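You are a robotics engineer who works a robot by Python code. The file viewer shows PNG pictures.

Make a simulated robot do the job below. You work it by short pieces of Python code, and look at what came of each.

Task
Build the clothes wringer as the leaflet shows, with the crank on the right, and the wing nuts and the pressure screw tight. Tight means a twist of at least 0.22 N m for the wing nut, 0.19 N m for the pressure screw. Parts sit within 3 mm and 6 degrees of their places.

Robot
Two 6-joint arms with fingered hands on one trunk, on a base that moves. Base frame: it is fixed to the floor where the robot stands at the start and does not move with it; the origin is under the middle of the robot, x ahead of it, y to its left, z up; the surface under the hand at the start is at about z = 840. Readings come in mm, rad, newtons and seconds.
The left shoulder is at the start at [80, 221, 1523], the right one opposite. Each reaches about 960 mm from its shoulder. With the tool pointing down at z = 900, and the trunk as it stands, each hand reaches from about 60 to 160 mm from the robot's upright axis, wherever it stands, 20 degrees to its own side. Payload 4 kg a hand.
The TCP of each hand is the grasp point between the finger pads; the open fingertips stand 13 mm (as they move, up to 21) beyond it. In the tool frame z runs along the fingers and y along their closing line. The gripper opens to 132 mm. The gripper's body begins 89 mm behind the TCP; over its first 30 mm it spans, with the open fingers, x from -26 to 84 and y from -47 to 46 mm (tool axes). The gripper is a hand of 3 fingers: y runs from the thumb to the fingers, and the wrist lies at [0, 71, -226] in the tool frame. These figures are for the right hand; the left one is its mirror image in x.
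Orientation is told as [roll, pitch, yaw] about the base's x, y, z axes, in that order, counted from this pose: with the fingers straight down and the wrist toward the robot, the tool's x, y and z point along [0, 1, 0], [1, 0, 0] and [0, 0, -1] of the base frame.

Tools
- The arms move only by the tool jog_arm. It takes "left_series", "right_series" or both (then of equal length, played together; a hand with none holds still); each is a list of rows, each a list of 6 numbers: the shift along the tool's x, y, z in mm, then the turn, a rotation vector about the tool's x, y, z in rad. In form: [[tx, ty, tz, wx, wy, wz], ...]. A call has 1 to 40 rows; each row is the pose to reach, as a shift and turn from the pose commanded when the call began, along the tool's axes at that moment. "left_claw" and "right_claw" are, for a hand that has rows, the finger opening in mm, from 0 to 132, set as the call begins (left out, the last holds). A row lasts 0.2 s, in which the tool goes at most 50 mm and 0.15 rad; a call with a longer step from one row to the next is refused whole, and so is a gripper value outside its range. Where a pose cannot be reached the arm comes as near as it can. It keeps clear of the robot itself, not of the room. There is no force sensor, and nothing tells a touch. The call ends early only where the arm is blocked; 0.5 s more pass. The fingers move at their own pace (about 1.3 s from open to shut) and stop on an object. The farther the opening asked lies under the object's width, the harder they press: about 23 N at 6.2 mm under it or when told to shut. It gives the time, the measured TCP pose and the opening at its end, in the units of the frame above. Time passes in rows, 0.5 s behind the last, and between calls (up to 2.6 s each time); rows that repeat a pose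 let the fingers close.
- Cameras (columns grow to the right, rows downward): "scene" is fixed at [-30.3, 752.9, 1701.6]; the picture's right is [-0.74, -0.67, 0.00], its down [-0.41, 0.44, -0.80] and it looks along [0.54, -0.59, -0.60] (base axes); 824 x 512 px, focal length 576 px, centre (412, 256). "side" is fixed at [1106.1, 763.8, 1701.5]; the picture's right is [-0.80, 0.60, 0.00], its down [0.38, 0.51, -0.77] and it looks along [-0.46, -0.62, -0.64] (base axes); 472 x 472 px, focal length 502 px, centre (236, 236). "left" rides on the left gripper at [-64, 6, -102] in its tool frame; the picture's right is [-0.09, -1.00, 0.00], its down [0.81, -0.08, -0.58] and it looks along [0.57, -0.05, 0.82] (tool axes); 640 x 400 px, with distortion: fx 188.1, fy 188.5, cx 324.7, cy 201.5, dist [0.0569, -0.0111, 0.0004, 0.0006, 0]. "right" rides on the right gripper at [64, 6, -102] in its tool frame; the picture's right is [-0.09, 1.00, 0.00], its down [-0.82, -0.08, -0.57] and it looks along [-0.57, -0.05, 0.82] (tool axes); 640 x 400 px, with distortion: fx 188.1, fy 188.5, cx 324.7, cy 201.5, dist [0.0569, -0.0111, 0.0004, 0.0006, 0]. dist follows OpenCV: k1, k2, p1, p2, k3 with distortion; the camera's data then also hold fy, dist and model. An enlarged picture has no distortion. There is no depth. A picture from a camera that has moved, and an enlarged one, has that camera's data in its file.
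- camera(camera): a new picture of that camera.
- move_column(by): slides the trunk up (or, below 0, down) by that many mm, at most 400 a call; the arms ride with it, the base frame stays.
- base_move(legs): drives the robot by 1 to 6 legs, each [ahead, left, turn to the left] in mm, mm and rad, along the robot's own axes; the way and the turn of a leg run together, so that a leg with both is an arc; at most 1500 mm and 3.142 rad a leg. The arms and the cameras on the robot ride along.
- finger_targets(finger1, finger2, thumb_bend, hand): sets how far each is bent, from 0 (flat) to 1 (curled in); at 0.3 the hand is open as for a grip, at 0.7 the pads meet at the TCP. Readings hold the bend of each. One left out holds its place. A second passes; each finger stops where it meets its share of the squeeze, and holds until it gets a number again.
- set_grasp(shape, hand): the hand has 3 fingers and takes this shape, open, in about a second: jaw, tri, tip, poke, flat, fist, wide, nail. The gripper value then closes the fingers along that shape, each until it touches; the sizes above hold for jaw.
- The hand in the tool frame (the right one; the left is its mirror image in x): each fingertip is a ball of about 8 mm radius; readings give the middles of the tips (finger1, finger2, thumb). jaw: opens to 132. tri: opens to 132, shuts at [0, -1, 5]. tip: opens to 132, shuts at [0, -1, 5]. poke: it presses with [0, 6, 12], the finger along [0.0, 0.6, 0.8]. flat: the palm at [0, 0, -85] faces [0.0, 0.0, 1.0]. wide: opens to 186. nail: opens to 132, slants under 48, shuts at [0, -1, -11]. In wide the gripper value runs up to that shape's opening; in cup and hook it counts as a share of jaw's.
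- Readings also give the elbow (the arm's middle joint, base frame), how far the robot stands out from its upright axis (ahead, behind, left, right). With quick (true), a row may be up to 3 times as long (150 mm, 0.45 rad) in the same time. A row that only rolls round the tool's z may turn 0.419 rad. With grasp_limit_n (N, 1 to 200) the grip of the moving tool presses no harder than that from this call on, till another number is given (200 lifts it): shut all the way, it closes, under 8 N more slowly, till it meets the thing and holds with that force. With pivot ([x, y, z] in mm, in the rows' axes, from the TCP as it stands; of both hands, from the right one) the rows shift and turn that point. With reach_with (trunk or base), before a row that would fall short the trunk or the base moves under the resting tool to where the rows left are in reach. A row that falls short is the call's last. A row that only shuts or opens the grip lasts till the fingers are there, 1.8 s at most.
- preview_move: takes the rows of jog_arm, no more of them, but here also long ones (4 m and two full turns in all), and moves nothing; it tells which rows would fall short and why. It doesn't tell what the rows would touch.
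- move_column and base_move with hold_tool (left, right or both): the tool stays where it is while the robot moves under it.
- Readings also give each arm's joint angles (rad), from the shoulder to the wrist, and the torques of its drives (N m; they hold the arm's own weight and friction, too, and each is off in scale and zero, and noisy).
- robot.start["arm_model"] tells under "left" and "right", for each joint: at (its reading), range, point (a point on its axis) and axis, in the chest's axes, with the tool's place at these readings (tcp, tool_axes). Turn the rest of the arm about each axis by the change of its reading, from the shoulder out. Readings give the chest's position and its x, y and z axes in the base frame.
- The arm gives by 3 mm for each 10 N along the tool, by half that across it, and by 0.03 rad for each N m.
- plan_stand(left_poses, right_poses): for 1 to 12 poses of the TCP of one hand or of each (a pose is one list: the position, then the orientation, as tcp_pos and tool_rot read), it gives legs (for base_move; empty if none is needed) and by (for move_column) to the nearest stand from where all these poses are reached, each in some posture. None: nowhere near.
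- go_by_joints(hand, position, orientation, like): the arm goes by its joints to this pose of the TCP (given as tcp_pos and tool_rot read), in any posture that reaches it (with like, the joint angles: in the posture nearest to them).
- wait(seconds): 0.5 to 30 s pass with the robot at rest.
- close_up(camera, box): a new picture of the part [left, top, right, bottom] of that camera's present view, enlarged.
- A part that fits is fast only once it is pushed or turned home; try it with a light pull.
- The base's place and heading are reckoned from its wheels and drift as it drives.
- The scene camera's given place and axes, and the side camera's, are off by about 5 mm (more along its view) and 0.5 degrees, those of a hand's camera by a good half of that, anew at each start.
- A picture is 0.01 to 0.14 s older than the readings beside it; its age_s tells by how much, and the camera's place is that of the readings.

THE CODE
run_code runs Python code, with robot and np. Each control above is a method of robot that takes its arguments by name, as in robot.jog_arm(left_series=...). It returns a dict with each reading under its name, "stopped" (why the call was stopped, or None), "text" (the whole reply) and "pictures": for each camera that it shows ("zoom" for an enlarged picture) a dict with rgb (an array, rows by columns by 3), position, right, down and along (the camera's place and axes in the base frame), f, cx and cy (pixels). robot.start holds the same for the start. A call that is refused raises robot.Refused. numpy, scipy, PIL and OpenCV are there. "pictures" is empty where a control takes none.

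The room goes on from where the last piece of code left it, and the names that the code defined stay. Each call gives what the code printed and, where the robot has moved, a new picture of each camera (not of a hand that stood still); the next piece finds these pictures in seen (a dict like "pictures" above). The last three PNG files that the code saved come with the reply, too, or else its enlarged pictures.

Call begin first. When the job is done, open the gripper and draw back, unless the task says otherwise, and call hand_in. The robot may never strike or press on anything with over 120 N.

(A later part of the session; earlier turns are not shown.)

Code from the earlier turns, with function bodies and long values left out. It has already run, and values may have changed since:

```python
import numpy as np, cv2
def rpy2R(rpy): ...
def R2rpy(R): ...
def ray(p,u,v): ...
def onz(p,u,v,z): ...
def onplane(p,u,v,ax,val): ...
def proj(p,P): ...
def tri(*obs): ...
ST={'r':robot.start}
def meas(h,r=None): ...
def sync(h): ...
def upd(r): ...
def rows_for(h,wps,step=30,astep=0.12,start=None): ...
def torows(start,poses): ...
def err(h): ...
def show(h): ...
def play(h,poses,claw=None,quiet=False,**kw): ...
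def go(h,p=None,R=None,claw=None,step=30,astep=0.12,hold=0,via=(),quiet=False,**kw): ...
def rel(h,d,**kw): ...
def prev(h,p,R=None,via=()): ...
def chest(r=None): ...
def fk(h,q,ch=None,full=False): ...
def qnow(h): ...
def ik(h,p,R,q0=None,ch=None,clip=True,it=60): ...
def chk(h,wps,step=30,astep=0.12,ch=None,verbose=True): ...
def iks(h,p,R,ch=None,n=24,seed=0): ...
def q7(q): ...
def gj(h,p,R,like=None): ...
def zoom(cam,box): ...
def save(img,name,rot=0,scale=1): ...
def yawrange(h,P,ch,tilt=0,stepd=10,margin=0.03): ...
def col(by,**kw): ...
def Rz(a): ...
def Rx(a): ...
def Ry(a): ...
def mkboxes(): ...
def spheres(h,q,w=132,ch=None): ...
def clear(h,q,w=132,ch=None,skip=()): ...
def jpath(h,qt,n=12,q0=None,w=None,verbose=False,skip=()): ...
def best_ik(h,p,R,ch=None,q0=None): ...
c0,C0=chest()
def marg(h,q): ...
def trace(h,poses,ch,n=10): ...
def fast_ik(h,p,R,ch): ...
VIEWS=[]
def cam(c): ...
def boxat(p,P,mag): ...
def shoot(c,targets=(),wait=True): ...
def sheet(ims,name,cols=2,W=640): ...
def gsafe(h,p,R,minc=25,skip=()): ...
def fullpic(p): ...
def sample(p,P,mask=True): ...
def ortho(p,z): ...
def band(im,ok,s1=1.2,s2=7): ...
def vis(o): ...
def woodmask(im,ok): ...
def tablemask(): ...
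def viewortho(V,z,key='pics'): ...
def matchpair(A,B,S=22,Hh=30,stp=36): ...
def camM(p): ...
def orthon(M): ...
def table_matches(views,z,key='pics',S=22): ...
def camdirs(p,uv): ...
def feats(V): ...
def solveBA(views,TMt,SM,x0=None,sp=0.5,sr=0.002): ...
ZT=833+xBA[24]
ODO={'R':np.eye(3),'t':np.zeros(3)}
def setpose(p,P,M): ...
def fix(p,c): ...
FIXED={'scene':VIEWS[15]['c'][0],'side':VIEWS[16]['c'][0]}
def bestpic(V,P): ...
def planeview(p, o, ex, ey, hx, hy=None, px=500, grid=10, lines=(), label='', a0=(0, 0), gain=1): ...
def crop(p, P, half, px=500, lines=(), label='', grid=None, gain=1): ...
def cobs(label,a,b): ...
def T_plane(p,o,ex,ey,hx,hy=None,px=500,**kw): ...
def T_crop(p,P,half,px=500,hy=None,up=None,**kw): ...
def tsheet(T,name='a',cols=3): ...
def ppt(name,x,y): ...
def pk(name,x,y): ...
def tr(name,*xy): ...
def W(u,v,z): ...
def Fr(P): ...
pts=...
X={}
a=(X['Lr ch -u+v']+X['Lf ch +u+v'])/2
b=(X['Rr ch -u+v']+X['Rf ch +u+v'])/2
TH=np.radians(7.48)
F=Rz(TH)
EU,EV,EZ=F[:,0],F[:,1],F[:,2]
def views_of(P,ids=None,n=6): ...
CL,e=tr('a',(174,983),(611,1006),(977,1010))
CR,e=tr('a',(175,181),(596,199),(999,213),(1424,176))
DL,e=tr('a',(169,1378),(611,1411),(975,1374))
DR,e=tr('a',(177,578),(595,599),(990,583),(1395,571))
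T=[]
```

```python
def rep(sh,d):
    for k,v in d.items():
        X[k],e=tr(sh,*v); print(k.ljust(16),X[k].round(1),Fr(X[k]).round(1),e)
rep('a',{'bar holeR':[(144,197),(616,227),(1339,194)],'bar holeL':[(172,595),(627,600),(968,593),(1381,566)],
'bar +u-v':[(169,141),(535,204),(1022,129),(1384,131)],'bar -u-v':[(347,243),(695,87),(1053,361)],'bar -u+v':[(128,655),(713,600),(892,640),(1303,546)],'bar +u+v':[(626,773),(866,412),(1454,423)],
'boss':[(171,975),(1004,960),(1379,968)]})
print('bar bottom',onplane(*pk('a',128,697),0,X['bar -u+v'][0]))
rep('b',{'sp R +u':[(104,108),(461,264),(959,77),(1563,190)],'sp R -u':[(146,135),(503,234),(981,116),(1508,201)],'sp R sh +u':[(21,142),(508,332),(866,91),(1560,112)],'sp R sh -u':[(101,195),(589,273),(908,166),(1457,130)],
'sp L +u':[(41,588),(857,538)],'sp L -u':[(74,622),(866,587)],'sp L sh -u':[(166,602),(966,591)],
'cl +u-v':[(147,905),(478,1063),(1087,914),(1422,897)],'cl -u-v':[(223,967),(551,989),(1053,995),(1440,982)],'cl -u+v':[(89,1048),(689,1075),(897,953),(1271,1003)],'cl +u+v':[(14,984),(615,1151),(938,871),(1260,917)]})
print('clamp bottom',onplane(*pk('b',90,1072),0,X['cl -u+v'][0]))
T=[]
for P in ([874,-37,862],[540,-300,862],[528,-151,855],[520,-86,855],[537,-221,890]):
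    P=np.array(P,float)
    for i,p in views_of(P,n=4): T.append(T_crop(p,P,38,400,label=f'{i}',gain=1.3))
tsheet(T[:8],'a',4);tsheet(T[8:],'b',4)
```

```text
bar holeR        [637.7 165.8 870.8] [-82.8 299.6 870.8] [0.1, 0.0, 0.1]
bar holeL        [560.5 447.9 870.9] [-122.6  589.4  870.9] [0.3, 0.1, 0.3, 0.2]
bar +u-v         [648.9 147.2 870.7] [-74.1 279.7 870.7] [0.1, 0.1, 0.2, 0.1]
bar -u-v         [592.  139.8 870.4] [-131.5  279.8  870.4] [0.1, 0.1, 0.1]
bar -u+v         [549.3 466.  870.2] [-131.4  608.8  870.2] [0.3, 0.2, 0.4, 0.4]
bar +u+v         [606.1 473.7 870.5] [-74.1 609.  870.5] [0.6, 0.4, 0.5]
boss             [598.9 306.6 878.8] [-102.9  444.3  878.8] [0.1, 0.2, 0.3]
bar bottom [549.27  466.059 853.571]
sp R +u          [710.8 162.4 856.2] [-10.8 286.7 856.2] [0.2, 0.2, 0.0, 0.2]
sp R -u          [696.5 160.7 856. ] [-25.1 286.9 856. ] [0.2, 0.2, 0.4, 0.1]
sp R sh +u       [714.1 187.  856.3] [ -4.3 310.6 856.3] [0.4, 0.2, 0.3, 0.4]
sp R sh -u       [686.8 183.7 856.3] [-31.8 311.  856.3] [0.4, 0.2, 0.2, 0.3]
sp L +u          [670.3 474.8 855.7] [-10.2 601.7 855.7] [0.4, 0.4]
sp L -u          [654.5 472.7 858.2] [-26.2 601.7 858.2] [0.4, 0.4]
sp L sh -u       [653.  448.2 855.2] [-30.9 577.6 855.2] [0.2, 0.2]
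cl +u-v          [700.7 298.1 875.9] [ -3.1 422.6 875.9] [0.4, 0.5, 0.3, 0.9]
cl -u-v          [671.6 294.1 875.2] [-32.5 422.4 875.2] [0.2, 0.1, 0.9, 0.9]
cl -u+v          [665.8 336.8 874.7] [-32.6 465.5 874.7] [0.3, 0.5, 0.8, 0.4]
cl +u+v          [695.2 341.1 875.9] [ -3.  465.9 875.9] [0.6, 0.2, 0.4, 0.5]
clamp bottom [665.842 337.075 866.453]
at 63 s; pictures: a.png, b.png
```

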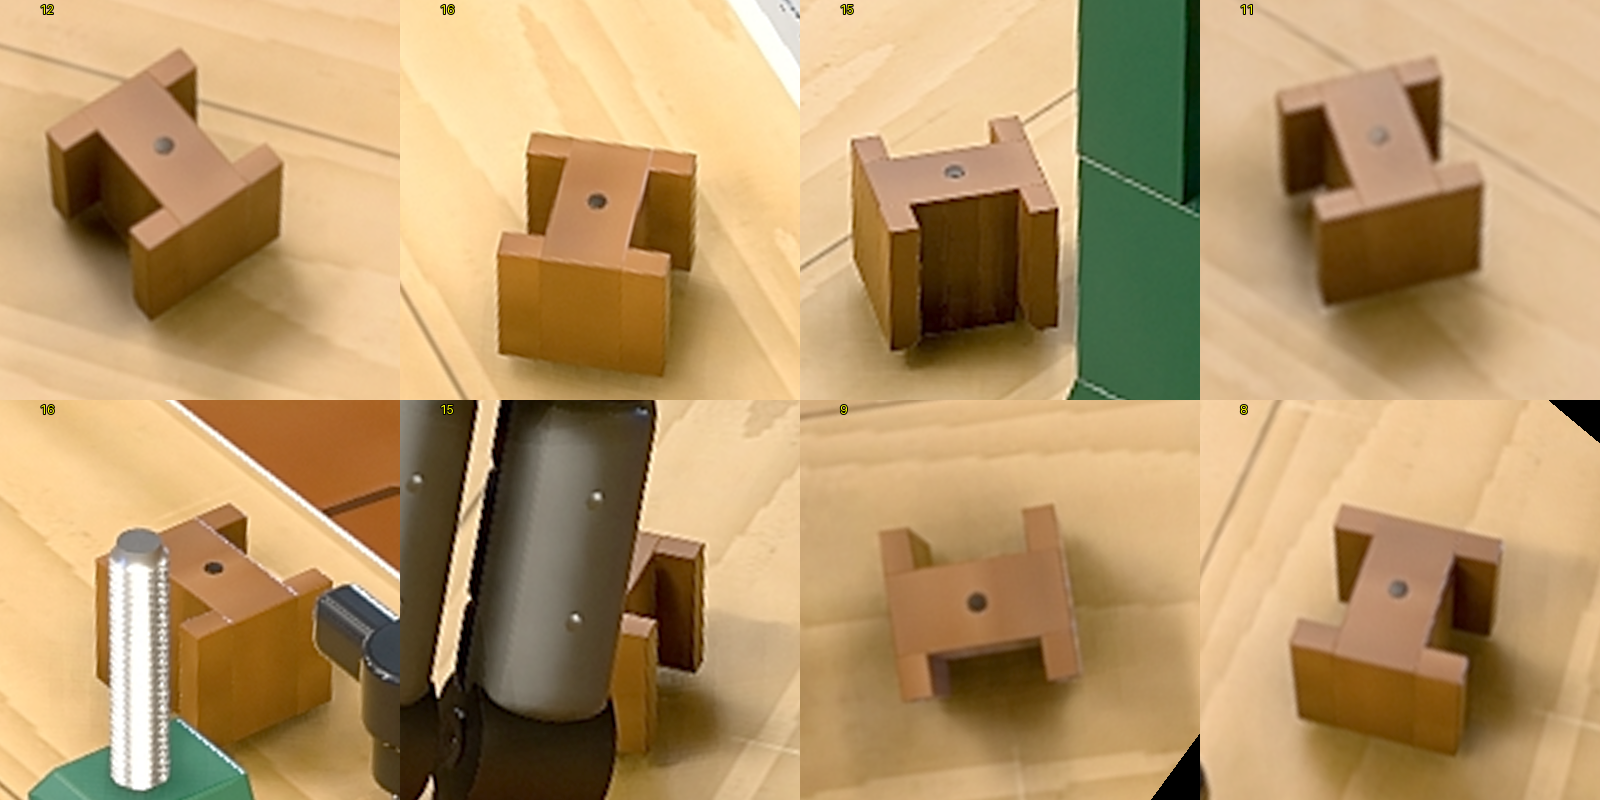

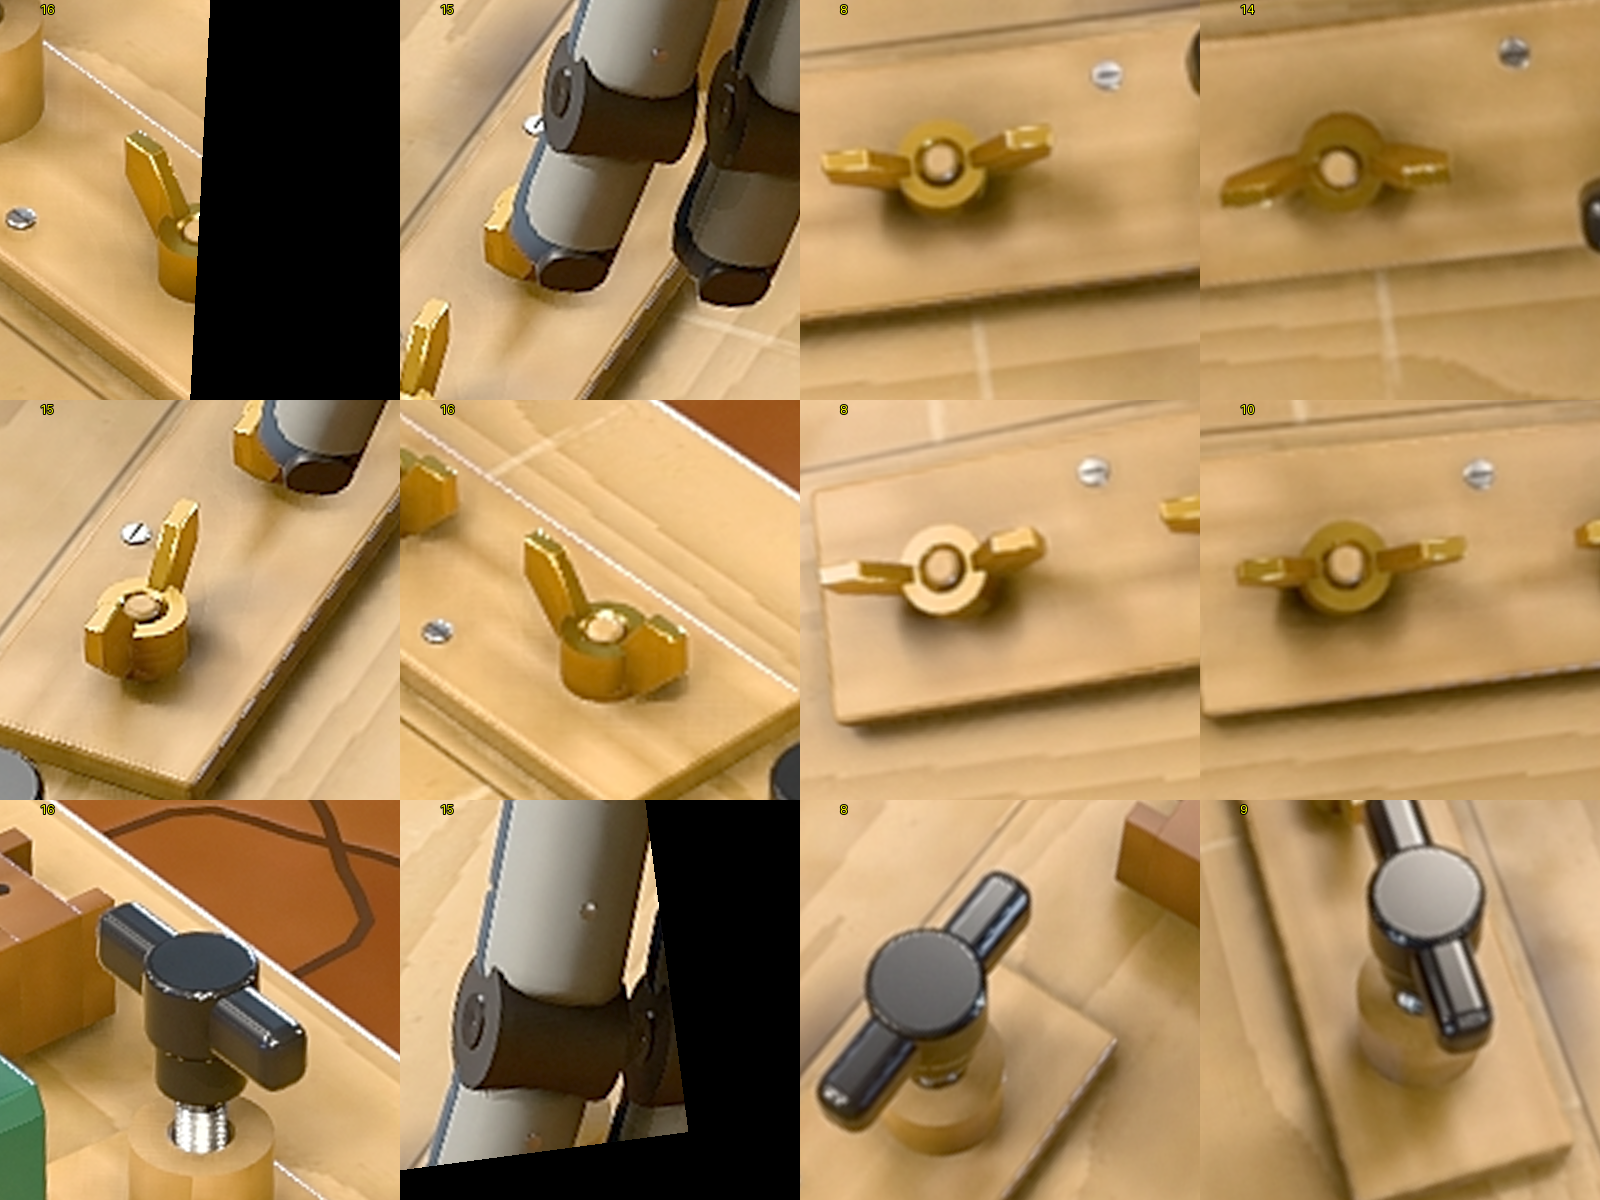

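```python
rep('a',{'b1 c':[(164,146),(597,201),(955,171),(1379,135)],'b2 c':[(214,568),(977,602),(1398,589)]})
z1=X['b1 c'][2]; z2=X['b2 c'][2]
def onZ(sh,xy,z): return onz(*pk(sh,*xy),z)
for n,c,z in (('b1 v16',[(499,253),(671,276),(696,155),(532,133)],z1),('b1 v12',[(150,254),(283,163),(182,47),(46,132)],z1),('b1 v15',[(891,232),(1058,208),(1018,117),(852,140)],z1),('b2 v9',[(903,700),(1081,675),(1053,505),(879,531)],z2),('b2 v8',[(1290,643),(1464,677),(1501,539),(1341,505)],z2)):
    Q=np.array([onZ('a',xy,z) for xy in c]); E=np.roll(Q,-1,0)-Q
    print(n,Q.mean(0).round(1),np.linalg.norm(E,axis=1).round(1),np.degrees(np.arctan2(E[:,1],E[:,0])).round(1))
rep('b',{'n1 peg':[(940,161),(1340,167)],'n2 peg':[(143,604),(605,627),(940,566),(1343,564)],'n2 wing -v':[(185,507),(541,537),(1027,538),(1445,546)],'n2 wing +v':[(98,622),(669,628),(840,572),(1257,570)],
'n1 wing -v':[(143,141),(1030,134),(1432,170)],'n1 wing +v':[(848,159),(1240,194)],'screw top':[(202,961),(924,983),(1427,892)],'screw end -v':[(120,908),(1008,882),(1466,1025)],'screw end +v':[(284,1030),(838,1100)]})
T=[]
for P in ([525,-15,858],[583,40,880]):
    P=np.array(P,float)
    for i,p in views_of(P,n=4): T.append(T_crop(p,P,55,400,label=f'{i}',gain=1.6))
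tsheet(T,'a',4)
n2=X['n2 peg']; sT=X['screw top']
T=[T_plane(bestpic(VIEWS[i],P),P,-EV,EZ,30,px=500,grid=5,a0=(0,P[2]),label=str(i)) for i,P in ((15,n2),(16,n2),(16,sT-[0,0,22]))]
tsheet(T,'b',3)
```

```text
b1 c             [877.  -28.2 871.1] [129.2  76.1 871.1] [0.2, 0.2, 0.1, 0.0]
b2 c             [ 538.9 -296.6  871.1] [-241.  -146.   871.1] [0.1, 0.1, 0.0]
b1 v16 [876.9 -27.4 871.1] [32.6 32.3 31.7 32.4] [ 153.2 -115.1  -27.    63.3]
b1 v12 [876.5 -28.5 871.1] [31.6 32.4 32.1 33.2] [ -25.8   61.7  152.8 -117.4]
b1 v15 [876.3 -27.7 871.1] [32.2 31.1 32.5 31.2] [-117.3  -27.4   62.4  153.1]
b2 v9 [ 538.9 -296.9  871.1] [32.9 31.5 32.6 31.6] [ -82.1    9.1   97.8 -171.5]
b2 v8 [ 538.7 -296.7  871.1] [31.9 31.1 31.3 32.2] [-168.7  -80.1    9.3   98.8]
n1 peg           [ 535.1 -139.7  857.2] [-224.3   10.   857.2] [0.1, 0.1]
n2 peg           [526.2 -75.1 858.7] [-224.6   75.3  858.7] [0.4, 0.1, 0.2, 0.4]
n2 wing -v       [528.5 -93.6 868.7] [-224.8   56.7  868.7] [0.2, 0.5, 1.1, 1.4]
n2 wing +v       [524.  -58.1 868.1] [-224.7   92.4  868.1] [0.6, 0.6, 0.6, 0.2]
n1 wing -v       [ 537.5 -156.9  868.8] [-224.2   -7.3  868.8] [0.5, 0.4, 0.8]
n1 wing +v       [ 532.9 -122.9  867.8] [-224.3   27.   867.8] [0.5, 0.5]
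screw top        [ 543.6 -208.8  908.5] [-224.8  -59.6  908.5] [0.3, 0.3, 0.3]
screw end -v     [ 546.7 -234.7  906.1] [-225.1  -85.6  906.1] [0.3, 0.7, 0.5]
screw end +v     [ 540.1 -183.9  906.9] [-225.1  -34.4  906.9] [0.5, 0.5]
at 63 s; pictures: a.png, b.png
```

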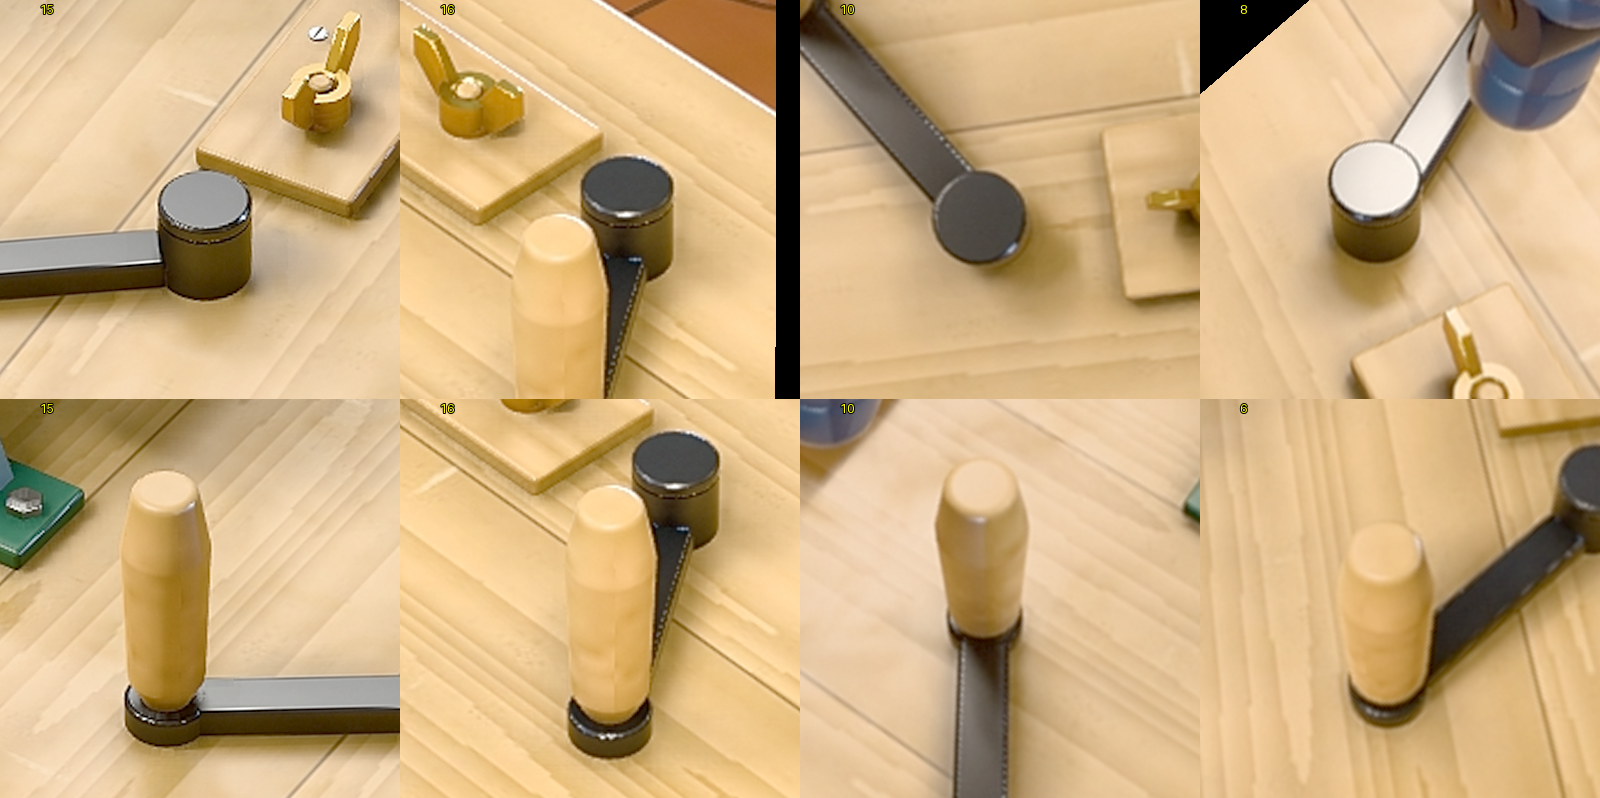

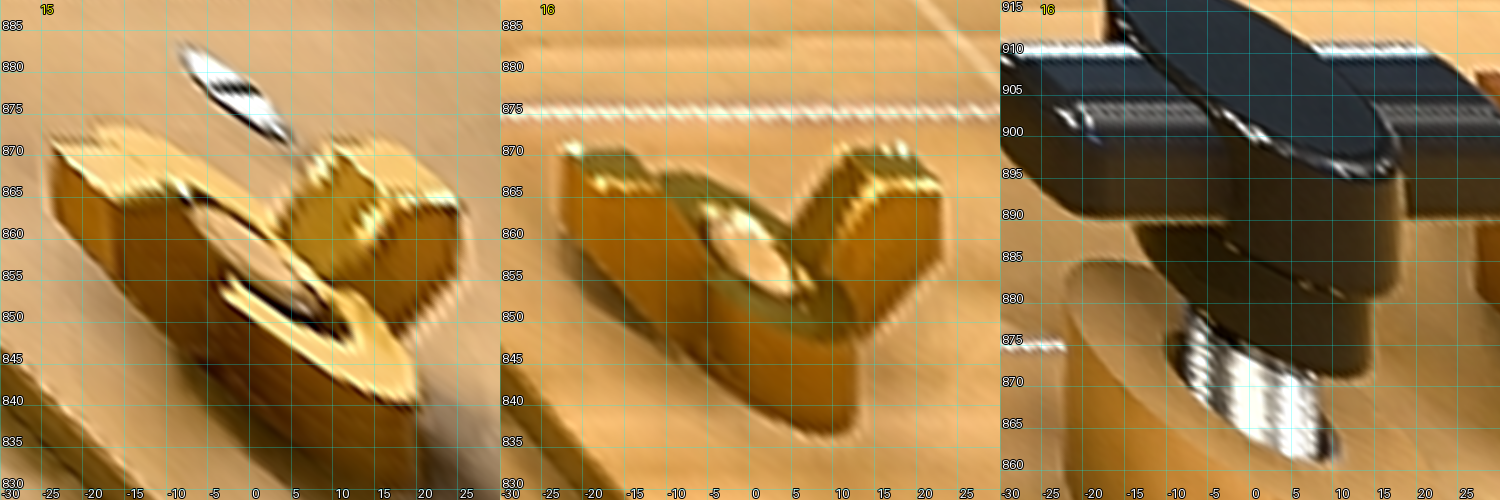

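```python
rep('a',{'hub top':[(205,198),(627,185),(979,215),(1375,178)],'handle top':[(165,491),(608,505),(982,489),(1386,553)]})
print(np.linalg.norm((X['hub top']-X['handle top'])[:2]))
T=[]
for u,v,ids in ((-247.2,585,(0,1,7)),(-183.4,585,(0,1,7)),(-247.2,295,(2,6,4)),(-183.4,300,(2,6,4))):
    for i in ids:
        p=bestpic(VIEWS[i],W(u,v,877))
        if p is not None:
            d=p['position']-W(u,v,877); d-=EV*(d@EV); d/=np.linalg.norm(d); ey=np.cross(d,-EV)
            T.append(T_plane(p,W(u,v,877),-EV,ey,40,px=500,grid=5,a0=(-v,0),label=f'{i} u{u} camv{Fr(p["position"])[1]:.0f}',gain=1.4))
tsheet(T,'a',3)
```

```text
hub top          [519.9  -9.9 864.7] [-222.5  140.7  864.7] [0.3, 0.4, 0.4, 0.2]
handle top       [586.9  49.7 922.5] [-148.3  191.1  922.5] [0.2, 0.7, 0.3, 0.9]
89.63902967488681
at 63 s; pictures: a.png
```

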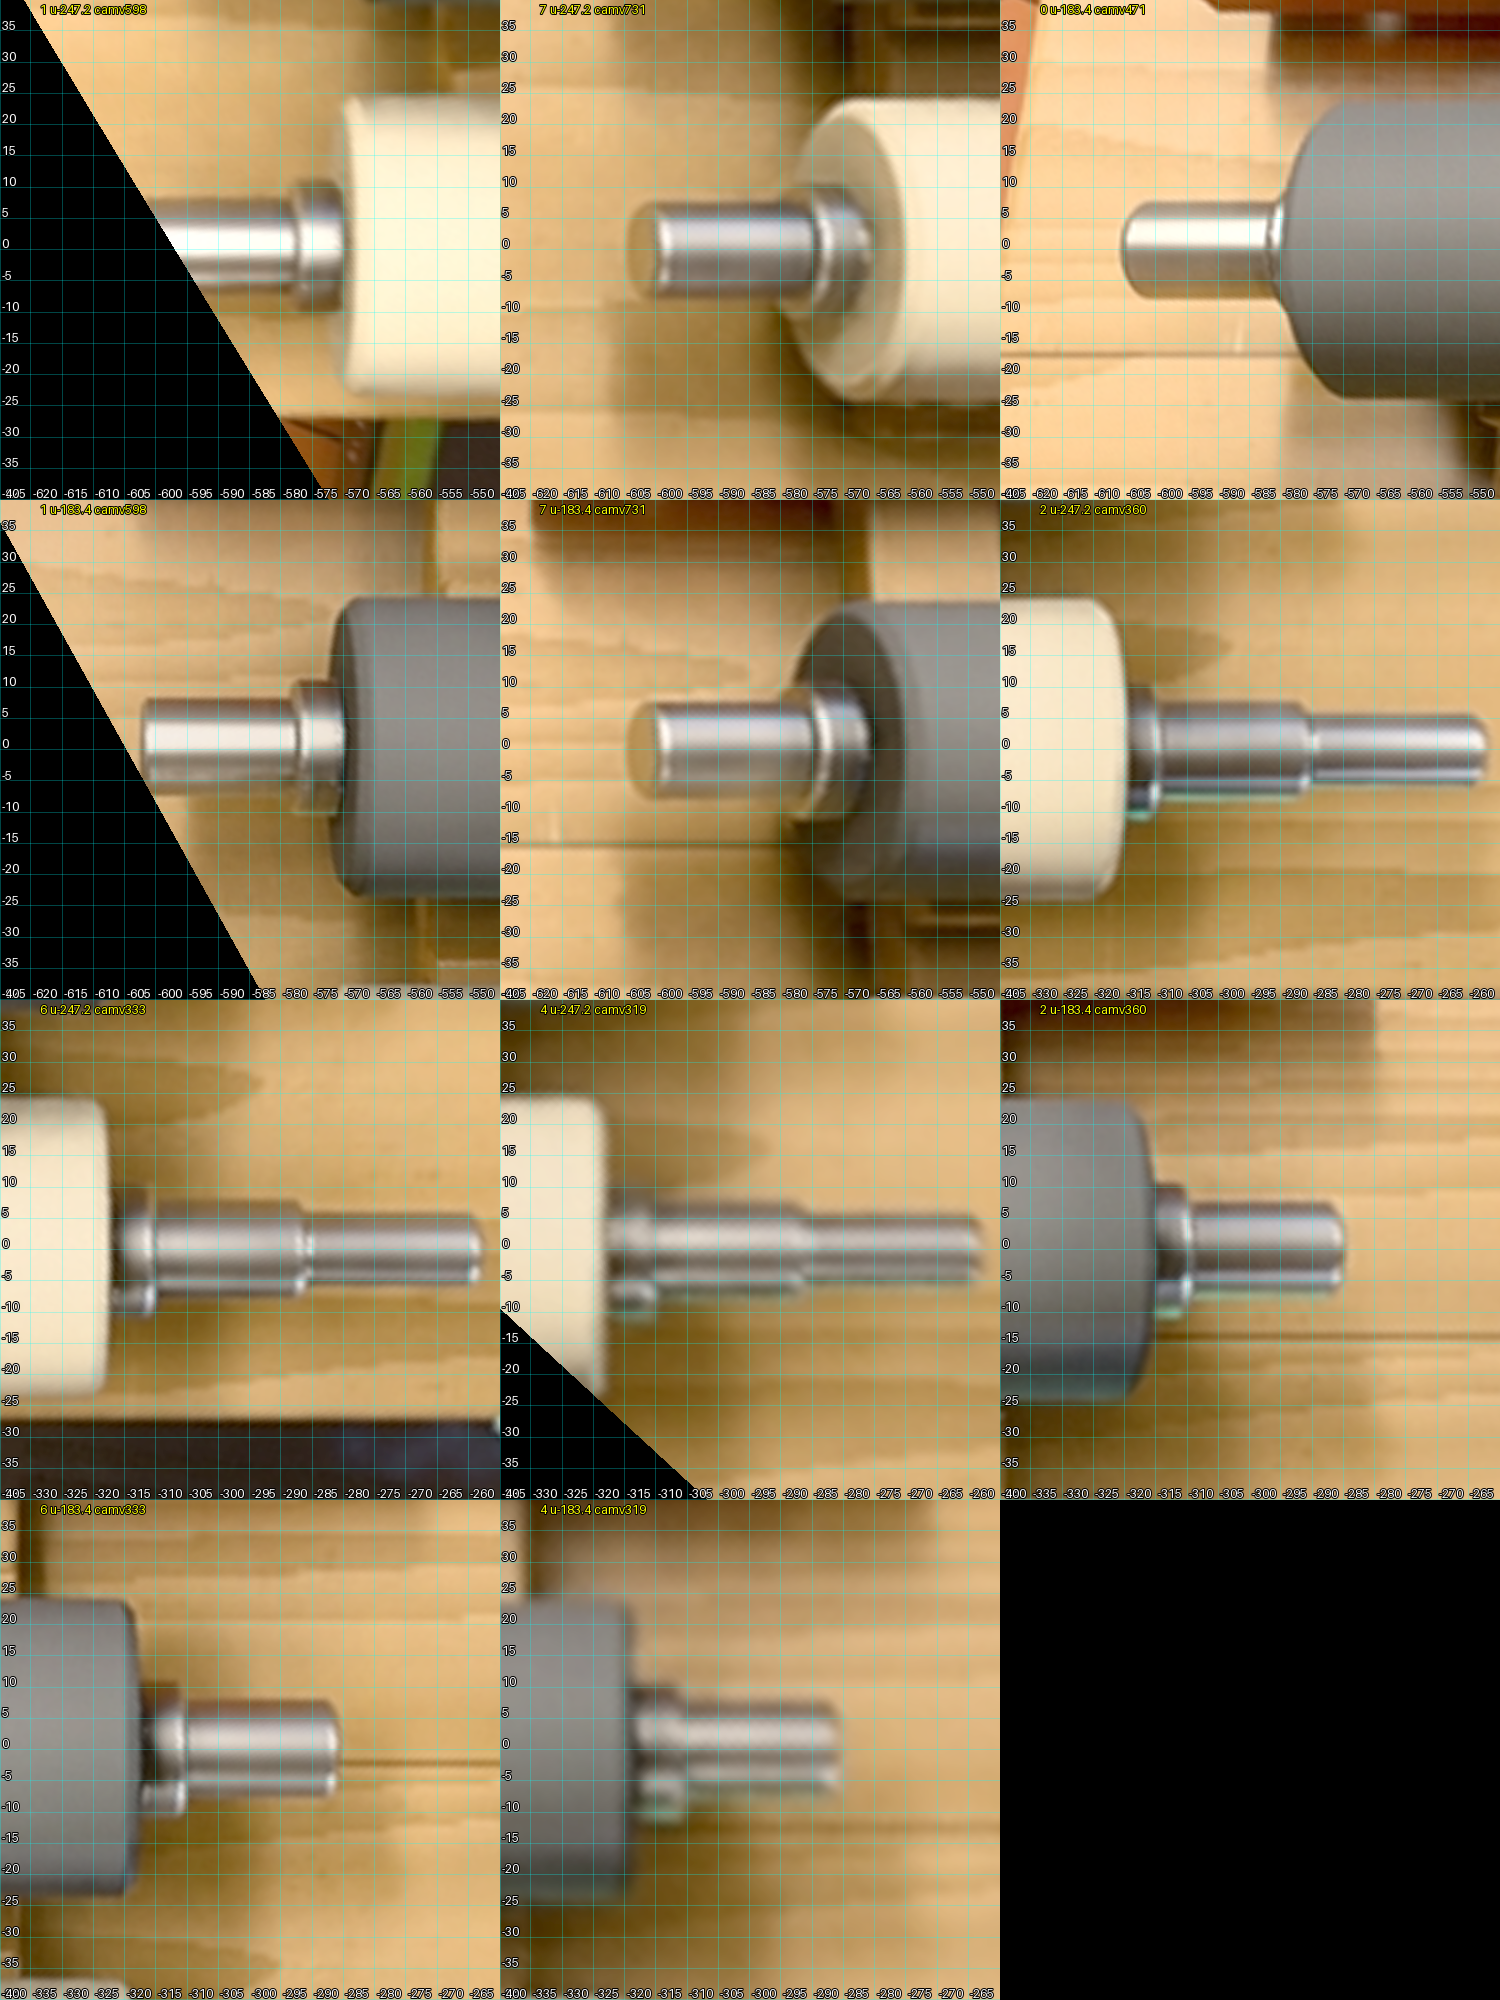

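```python
ch=(c0+[100,-110,0],C0)
def Rroll(t,yaw=0): return Rz(TH)@Ry(-t)@rpy2R([0,0,yaw])
for name,P in (('cream',W(-247.2,444.4,877)),('dark',W(-183.4,444.4,877)),('up',W(-200,400,1000)),('mid',W(-170,250,1100)),('mid2',W(-120,100,1150)),('front',W(-70,0,1150)),('top',W(0,0,1150)),('slot top',W(0,0,1100)),('upper',W(0,0,1016)),('lower',W(0,0,968))):
    s=''
    for t in (0.2,0.4,0.6,0.8,1.0,1.2,1.4):
        qs=fast_ik('left',P,Rroll(t),ch); s+=(f' {marg("left",qs[0]):5.2f}' if qs else '    --')
    print(name.ljust(9),s)
go('left',claw=56,hold=6)
p=cam('side'); z=zoom('side',[255,60,375,180]); z2=zoom('scene',[465,180,585,300]); print(ST['r']['left_fingertips'])
sheet([z,z2],'a.png',2,700)
```

```text
cream       0.14  0.33  0.55  0.79  0.78  0.77  0.73
dark        0.16  0.33  0.54  0.77  0.90  0.88  0.91
up            --    --  0.18  0.44  0.58  0.64  0.63
mid           --    --    --  0.14  0.32  0.35  0.43
mid2          --    --    --    --  0.20  0.45  0.52
front         --    --    --  0.05  0.24  0.45  0.66
top           --    --    --  0.13  0.31  0.52  0.74
slot top      --  0.00  0.11  0.26  0.44  0.65  0.87
upper         --  0.26  0.35  0.50  0.68  0.89  1.10
lower         --  0.44  0.52  0.66  0.84  0.98  0.86
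left pos [ 399.3   60.3 1129.7] rot [-0.301  0.262  2.259] w 54.6 err [-0.7  0.3 -0.3] [-0.002  0.004 -0.002] q [-0.52 -0.41  2.38  0.09 -0.97  2.69] t 66.2
[[-11.3, 36.3, 5.4], [11.7, 35.9, 4.9], [-0.1, -37.8, 4.4]]
at 66 s; pictures: scene, left, side, a.png
```

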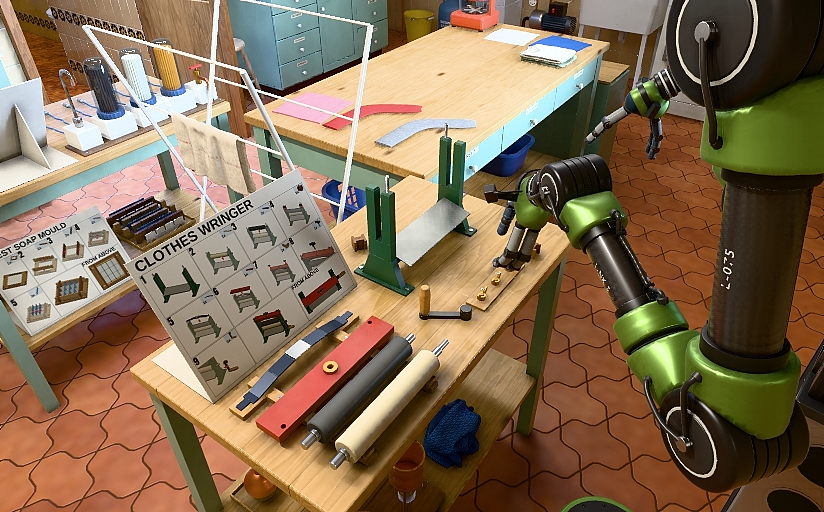

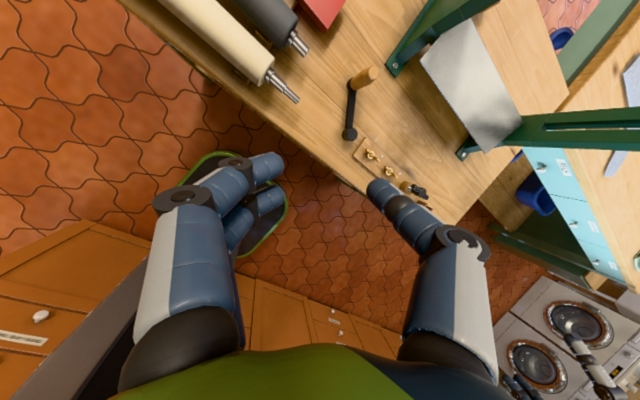

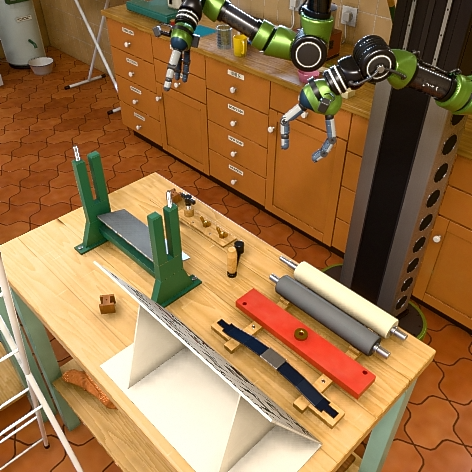

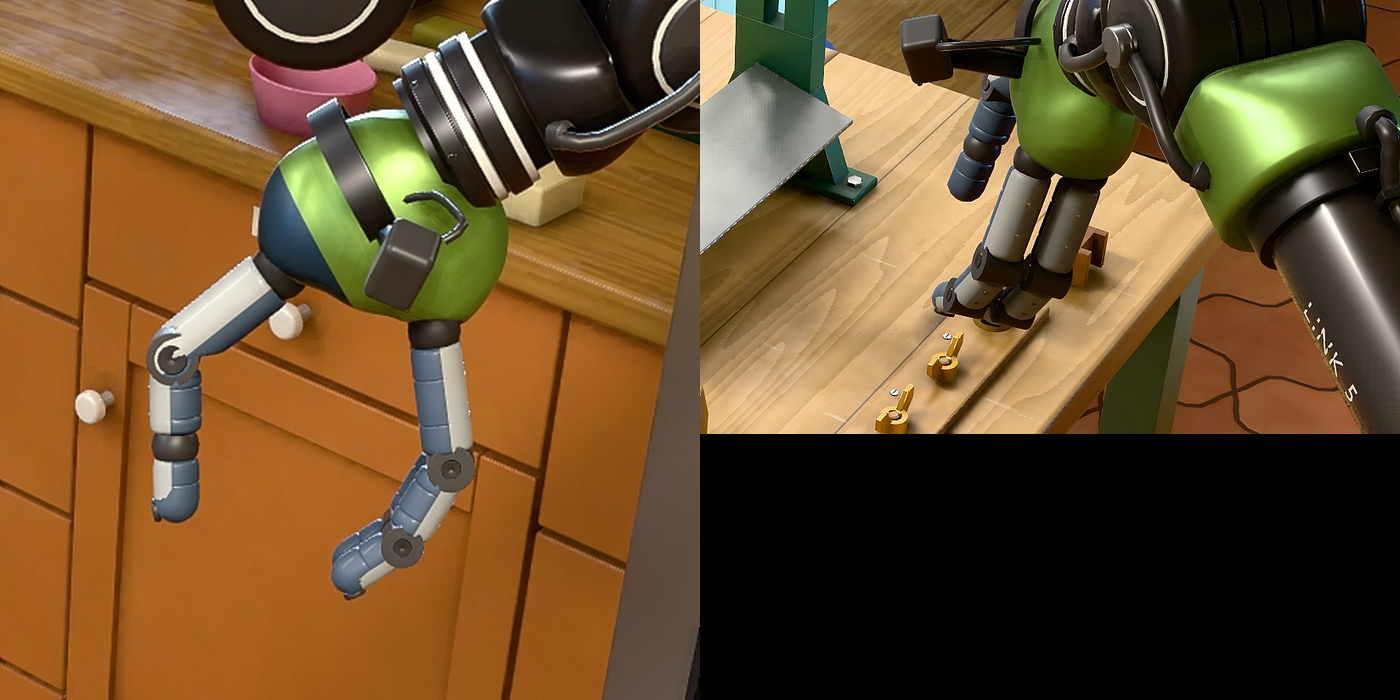

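```python
def tcpW(h):
    p,R=meas(h); return ODO['R']@p+ODO['t'],ODO['R']@R
def look(c,P,mag,full=False):
    if c in FIXED: ref=FIXED[c]
    else:
        ref=fix(cam(c),c) if full else handpic(c)
    z=fix(zoom(c,boxat(ref,P,mag)),c); return z
def handpic(h):
    p,R=meas(h); m=1 if h=='right' else -1; a=robot.start['pictures'][h]; p0,Ra=meas(h,robot.start)
    q=setpose(a,p+R@Ra.T@(a['position']-p0),R@Ra.T@camM(a)); return fix(q,h)
def circ(c,ex,ey,r,n=40): 
    t=np.linspace(0,2*np.pi,n); return np.array(c)+r*(np.cos(t)[:,None]*ex+np.sin(t)[:,None]*ey)
def ball(p,c,r):
    d=c-p['position']; d/=np.linalg.norm(d); ex=np.cross(d,[0.3,0.1,1]); ex/=np.linalg.norm(ex); return circ(c,ex,np.cross(d,ex),r)
def tips(h):
    p,R=tcpW(h); return [p+R@np.array(t) for t in ST['r'][h+'_fingertips']]
T=[];T2=[]
for w in (56,30,6):
    go('left',claw=w,hold=6); p,R=tcpW('left'); print(ST['r']['left_fingertips'],ST['r']['left_bend'])
    z=look('side',p-R[:,2]*40,5)
    T.append(T_plane(z,p+R@[-6,0,-40],R[:,1],-R[:,2],85,px=530,a0=(0,40),lines=[ball(z,t,8) for t in tips('left')],label=str(w)))
    z=look('left',p,3); T2.append(T_crop(z,p,50,530,up=-R[:,2],lines=[ball(z,t,8) for t in tips('left')],gain=1.5))
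tsheet(T+T2,'a',3)
```

```text
left pos [ 399.3   60.3 1129.7] rot [-0.301  0.262  2.259] w 54.6 err [-0.7  0.3 -0.3] [-0.002  0.004 -0.002] q [-0.52 -0.41  2.38  0.09 -0.97  2.69] t 67.7
[[-11.3, 36.3, 5.4], [11.7, 35.9, 4.9], [-0.1, -37.8, 4.4]] [0.53, 0.53, 0.54]
left pos [ 399.3   60.3 1129.7] rot [-0.301  0.262  2.259] w 29.4 err [-0.7  0.3 -0.3] [-0.002  0.004 -0.002] q [-0.52 -0.41  2.38  0.09 -0.97  2.69] t 69.9
[[-11.5, 22.6, 4.6], [12.4, 22.6, 4.3], [-0.2, -23.9, 3.3]] [0.61, 0.61, 0.61]
left pos [ 399.3   60.3 1129.7] rot [-0.301  0.262  2.259] w 7.0 err [-0.7  0.3 -0.3] [-0.002  0.004 -0.002] q [-0.52 -0.41  2.38  0.09 -0.97  2.69] t 72.5
[[-11.9, 10.7, 5.5], [12.1, 9.6, 4.6], [0.5, -11.9, 3.7]] [0.69, 0.69, 0.68]
at 73 s; pictures: scene, left, side, a.png
```

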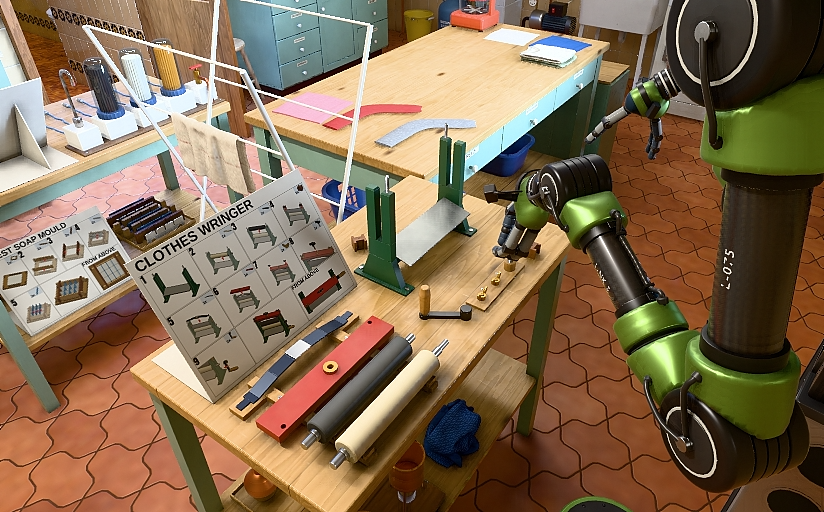

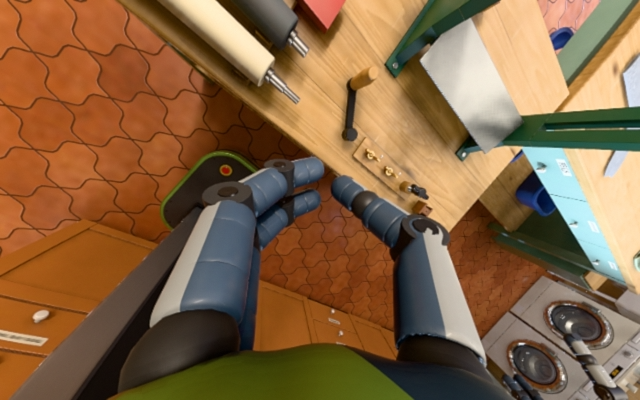

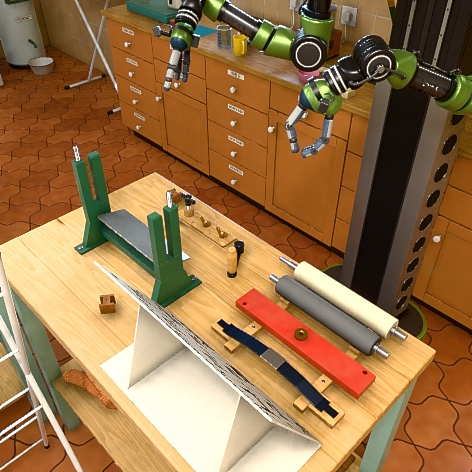

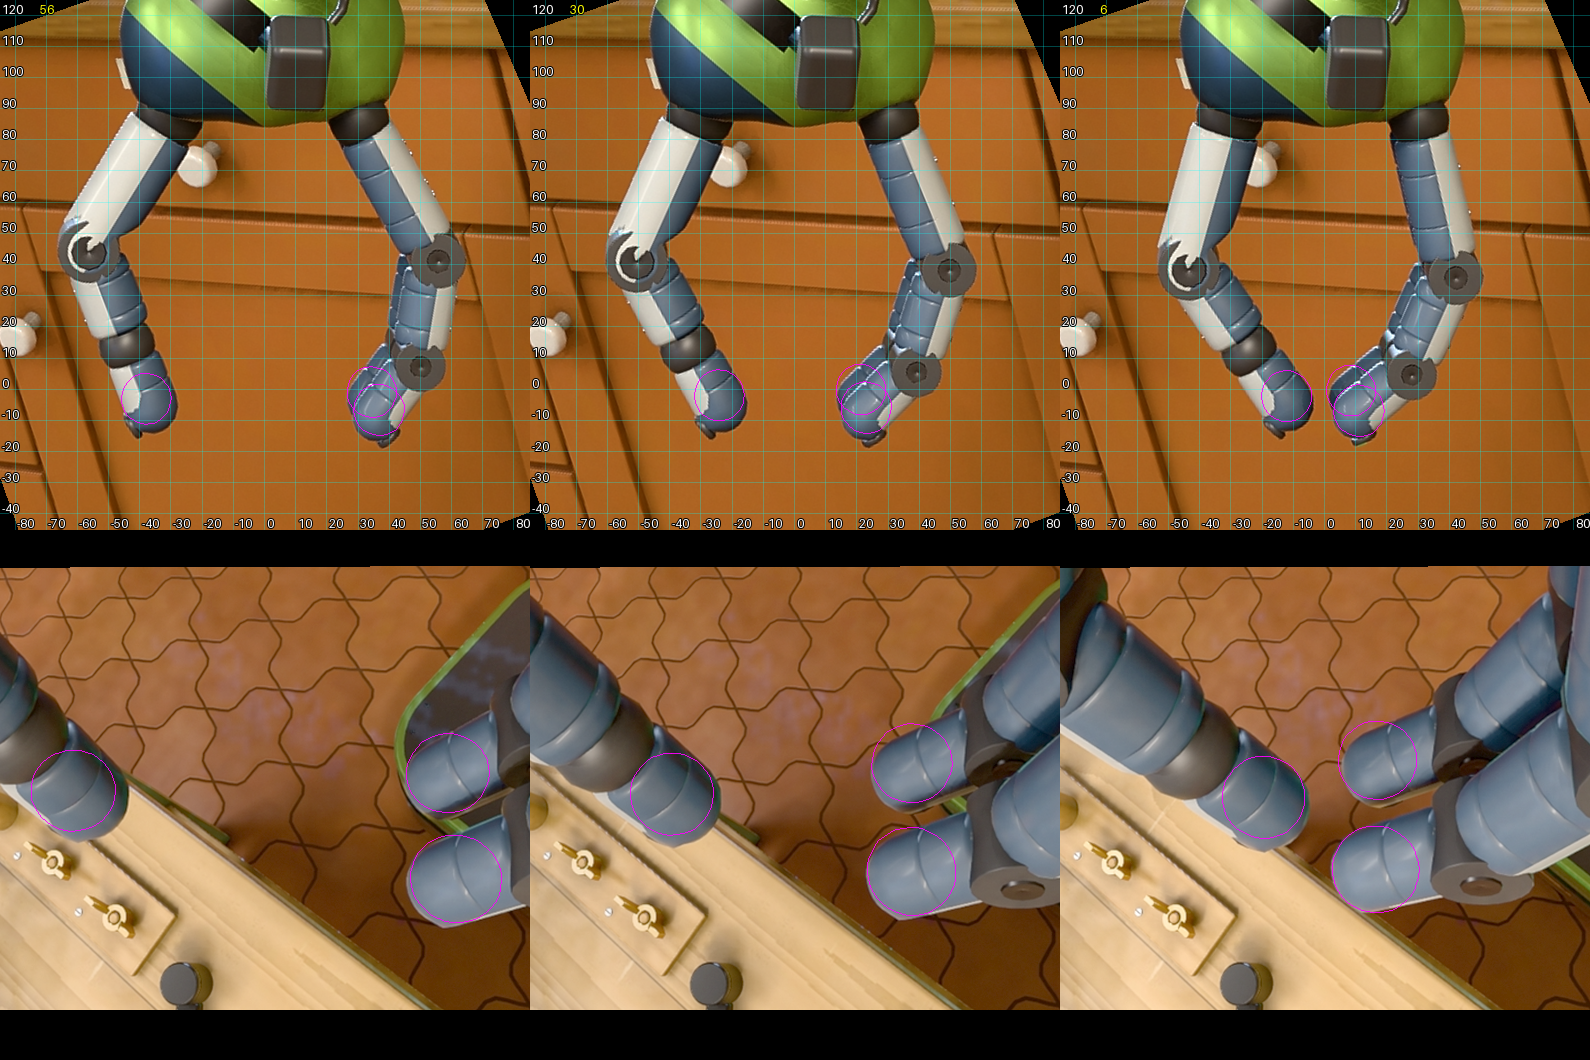

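```python
go('left',claw=132,hold=6)
pr=fix(cam('right'),'right'); pl=fix(cam('left'),'left')
B,e=tri((pr,338,232),(pl,226,170)); print('button',B,e)
B2,e=tri((pr,367,204),(pl,273,205)); print('lamp',B2,e)
zb=B2[2]
T=[T_plane(p,[150,0,zb],[0,-1,0],[1,0,0],500,px=700,grid=100,a0=(0,150),gain=1.6) for p in (pr,pl)]
tsheet(T,'a',2)
sc=FIXED['scene']
print('leg foot',onz(sc,527,436,0),'shelf edge pts',[onz(sc,u,v,z).round(0) for z in (250,300,350) for u,v in ((535,366),(452,505))])
print('table front edge',Fr(onz(sc,578,234,ZT)),Fr(onz(FIXED['side'],435,349,ZT)))
```

```text
left pos [ 399.3   60.3 1129.7] rot [-0.301  0.262  2.259] w 131.2 err [-0.7  0.3 -0.3] [-0.002  0.004 -0.002] q [-0.52 -0.41  2.38  0.09 -0.97  2.69] t 75.1
button [144.389 134.422 244.296] [5.1, 5.1]
lamp [ 152.812 -138.224  262.542] [0.8, 0.8]
leg foot [ 515.01  -419.016    0.   ] shelf edge pts [array([ 570., -498.,  250.]), array([462.,  71., 250.]), array([ 550., -455.,  300.]), array([445.,  94., 300.]), array([ 529., -412.,  350.]), array([429., 118., 350.])]
table front edge [-300.606 -303.761  838.827] [-299.189  649.378  838.827]
at 75 s; pictures: scene, left, side, a.png
```

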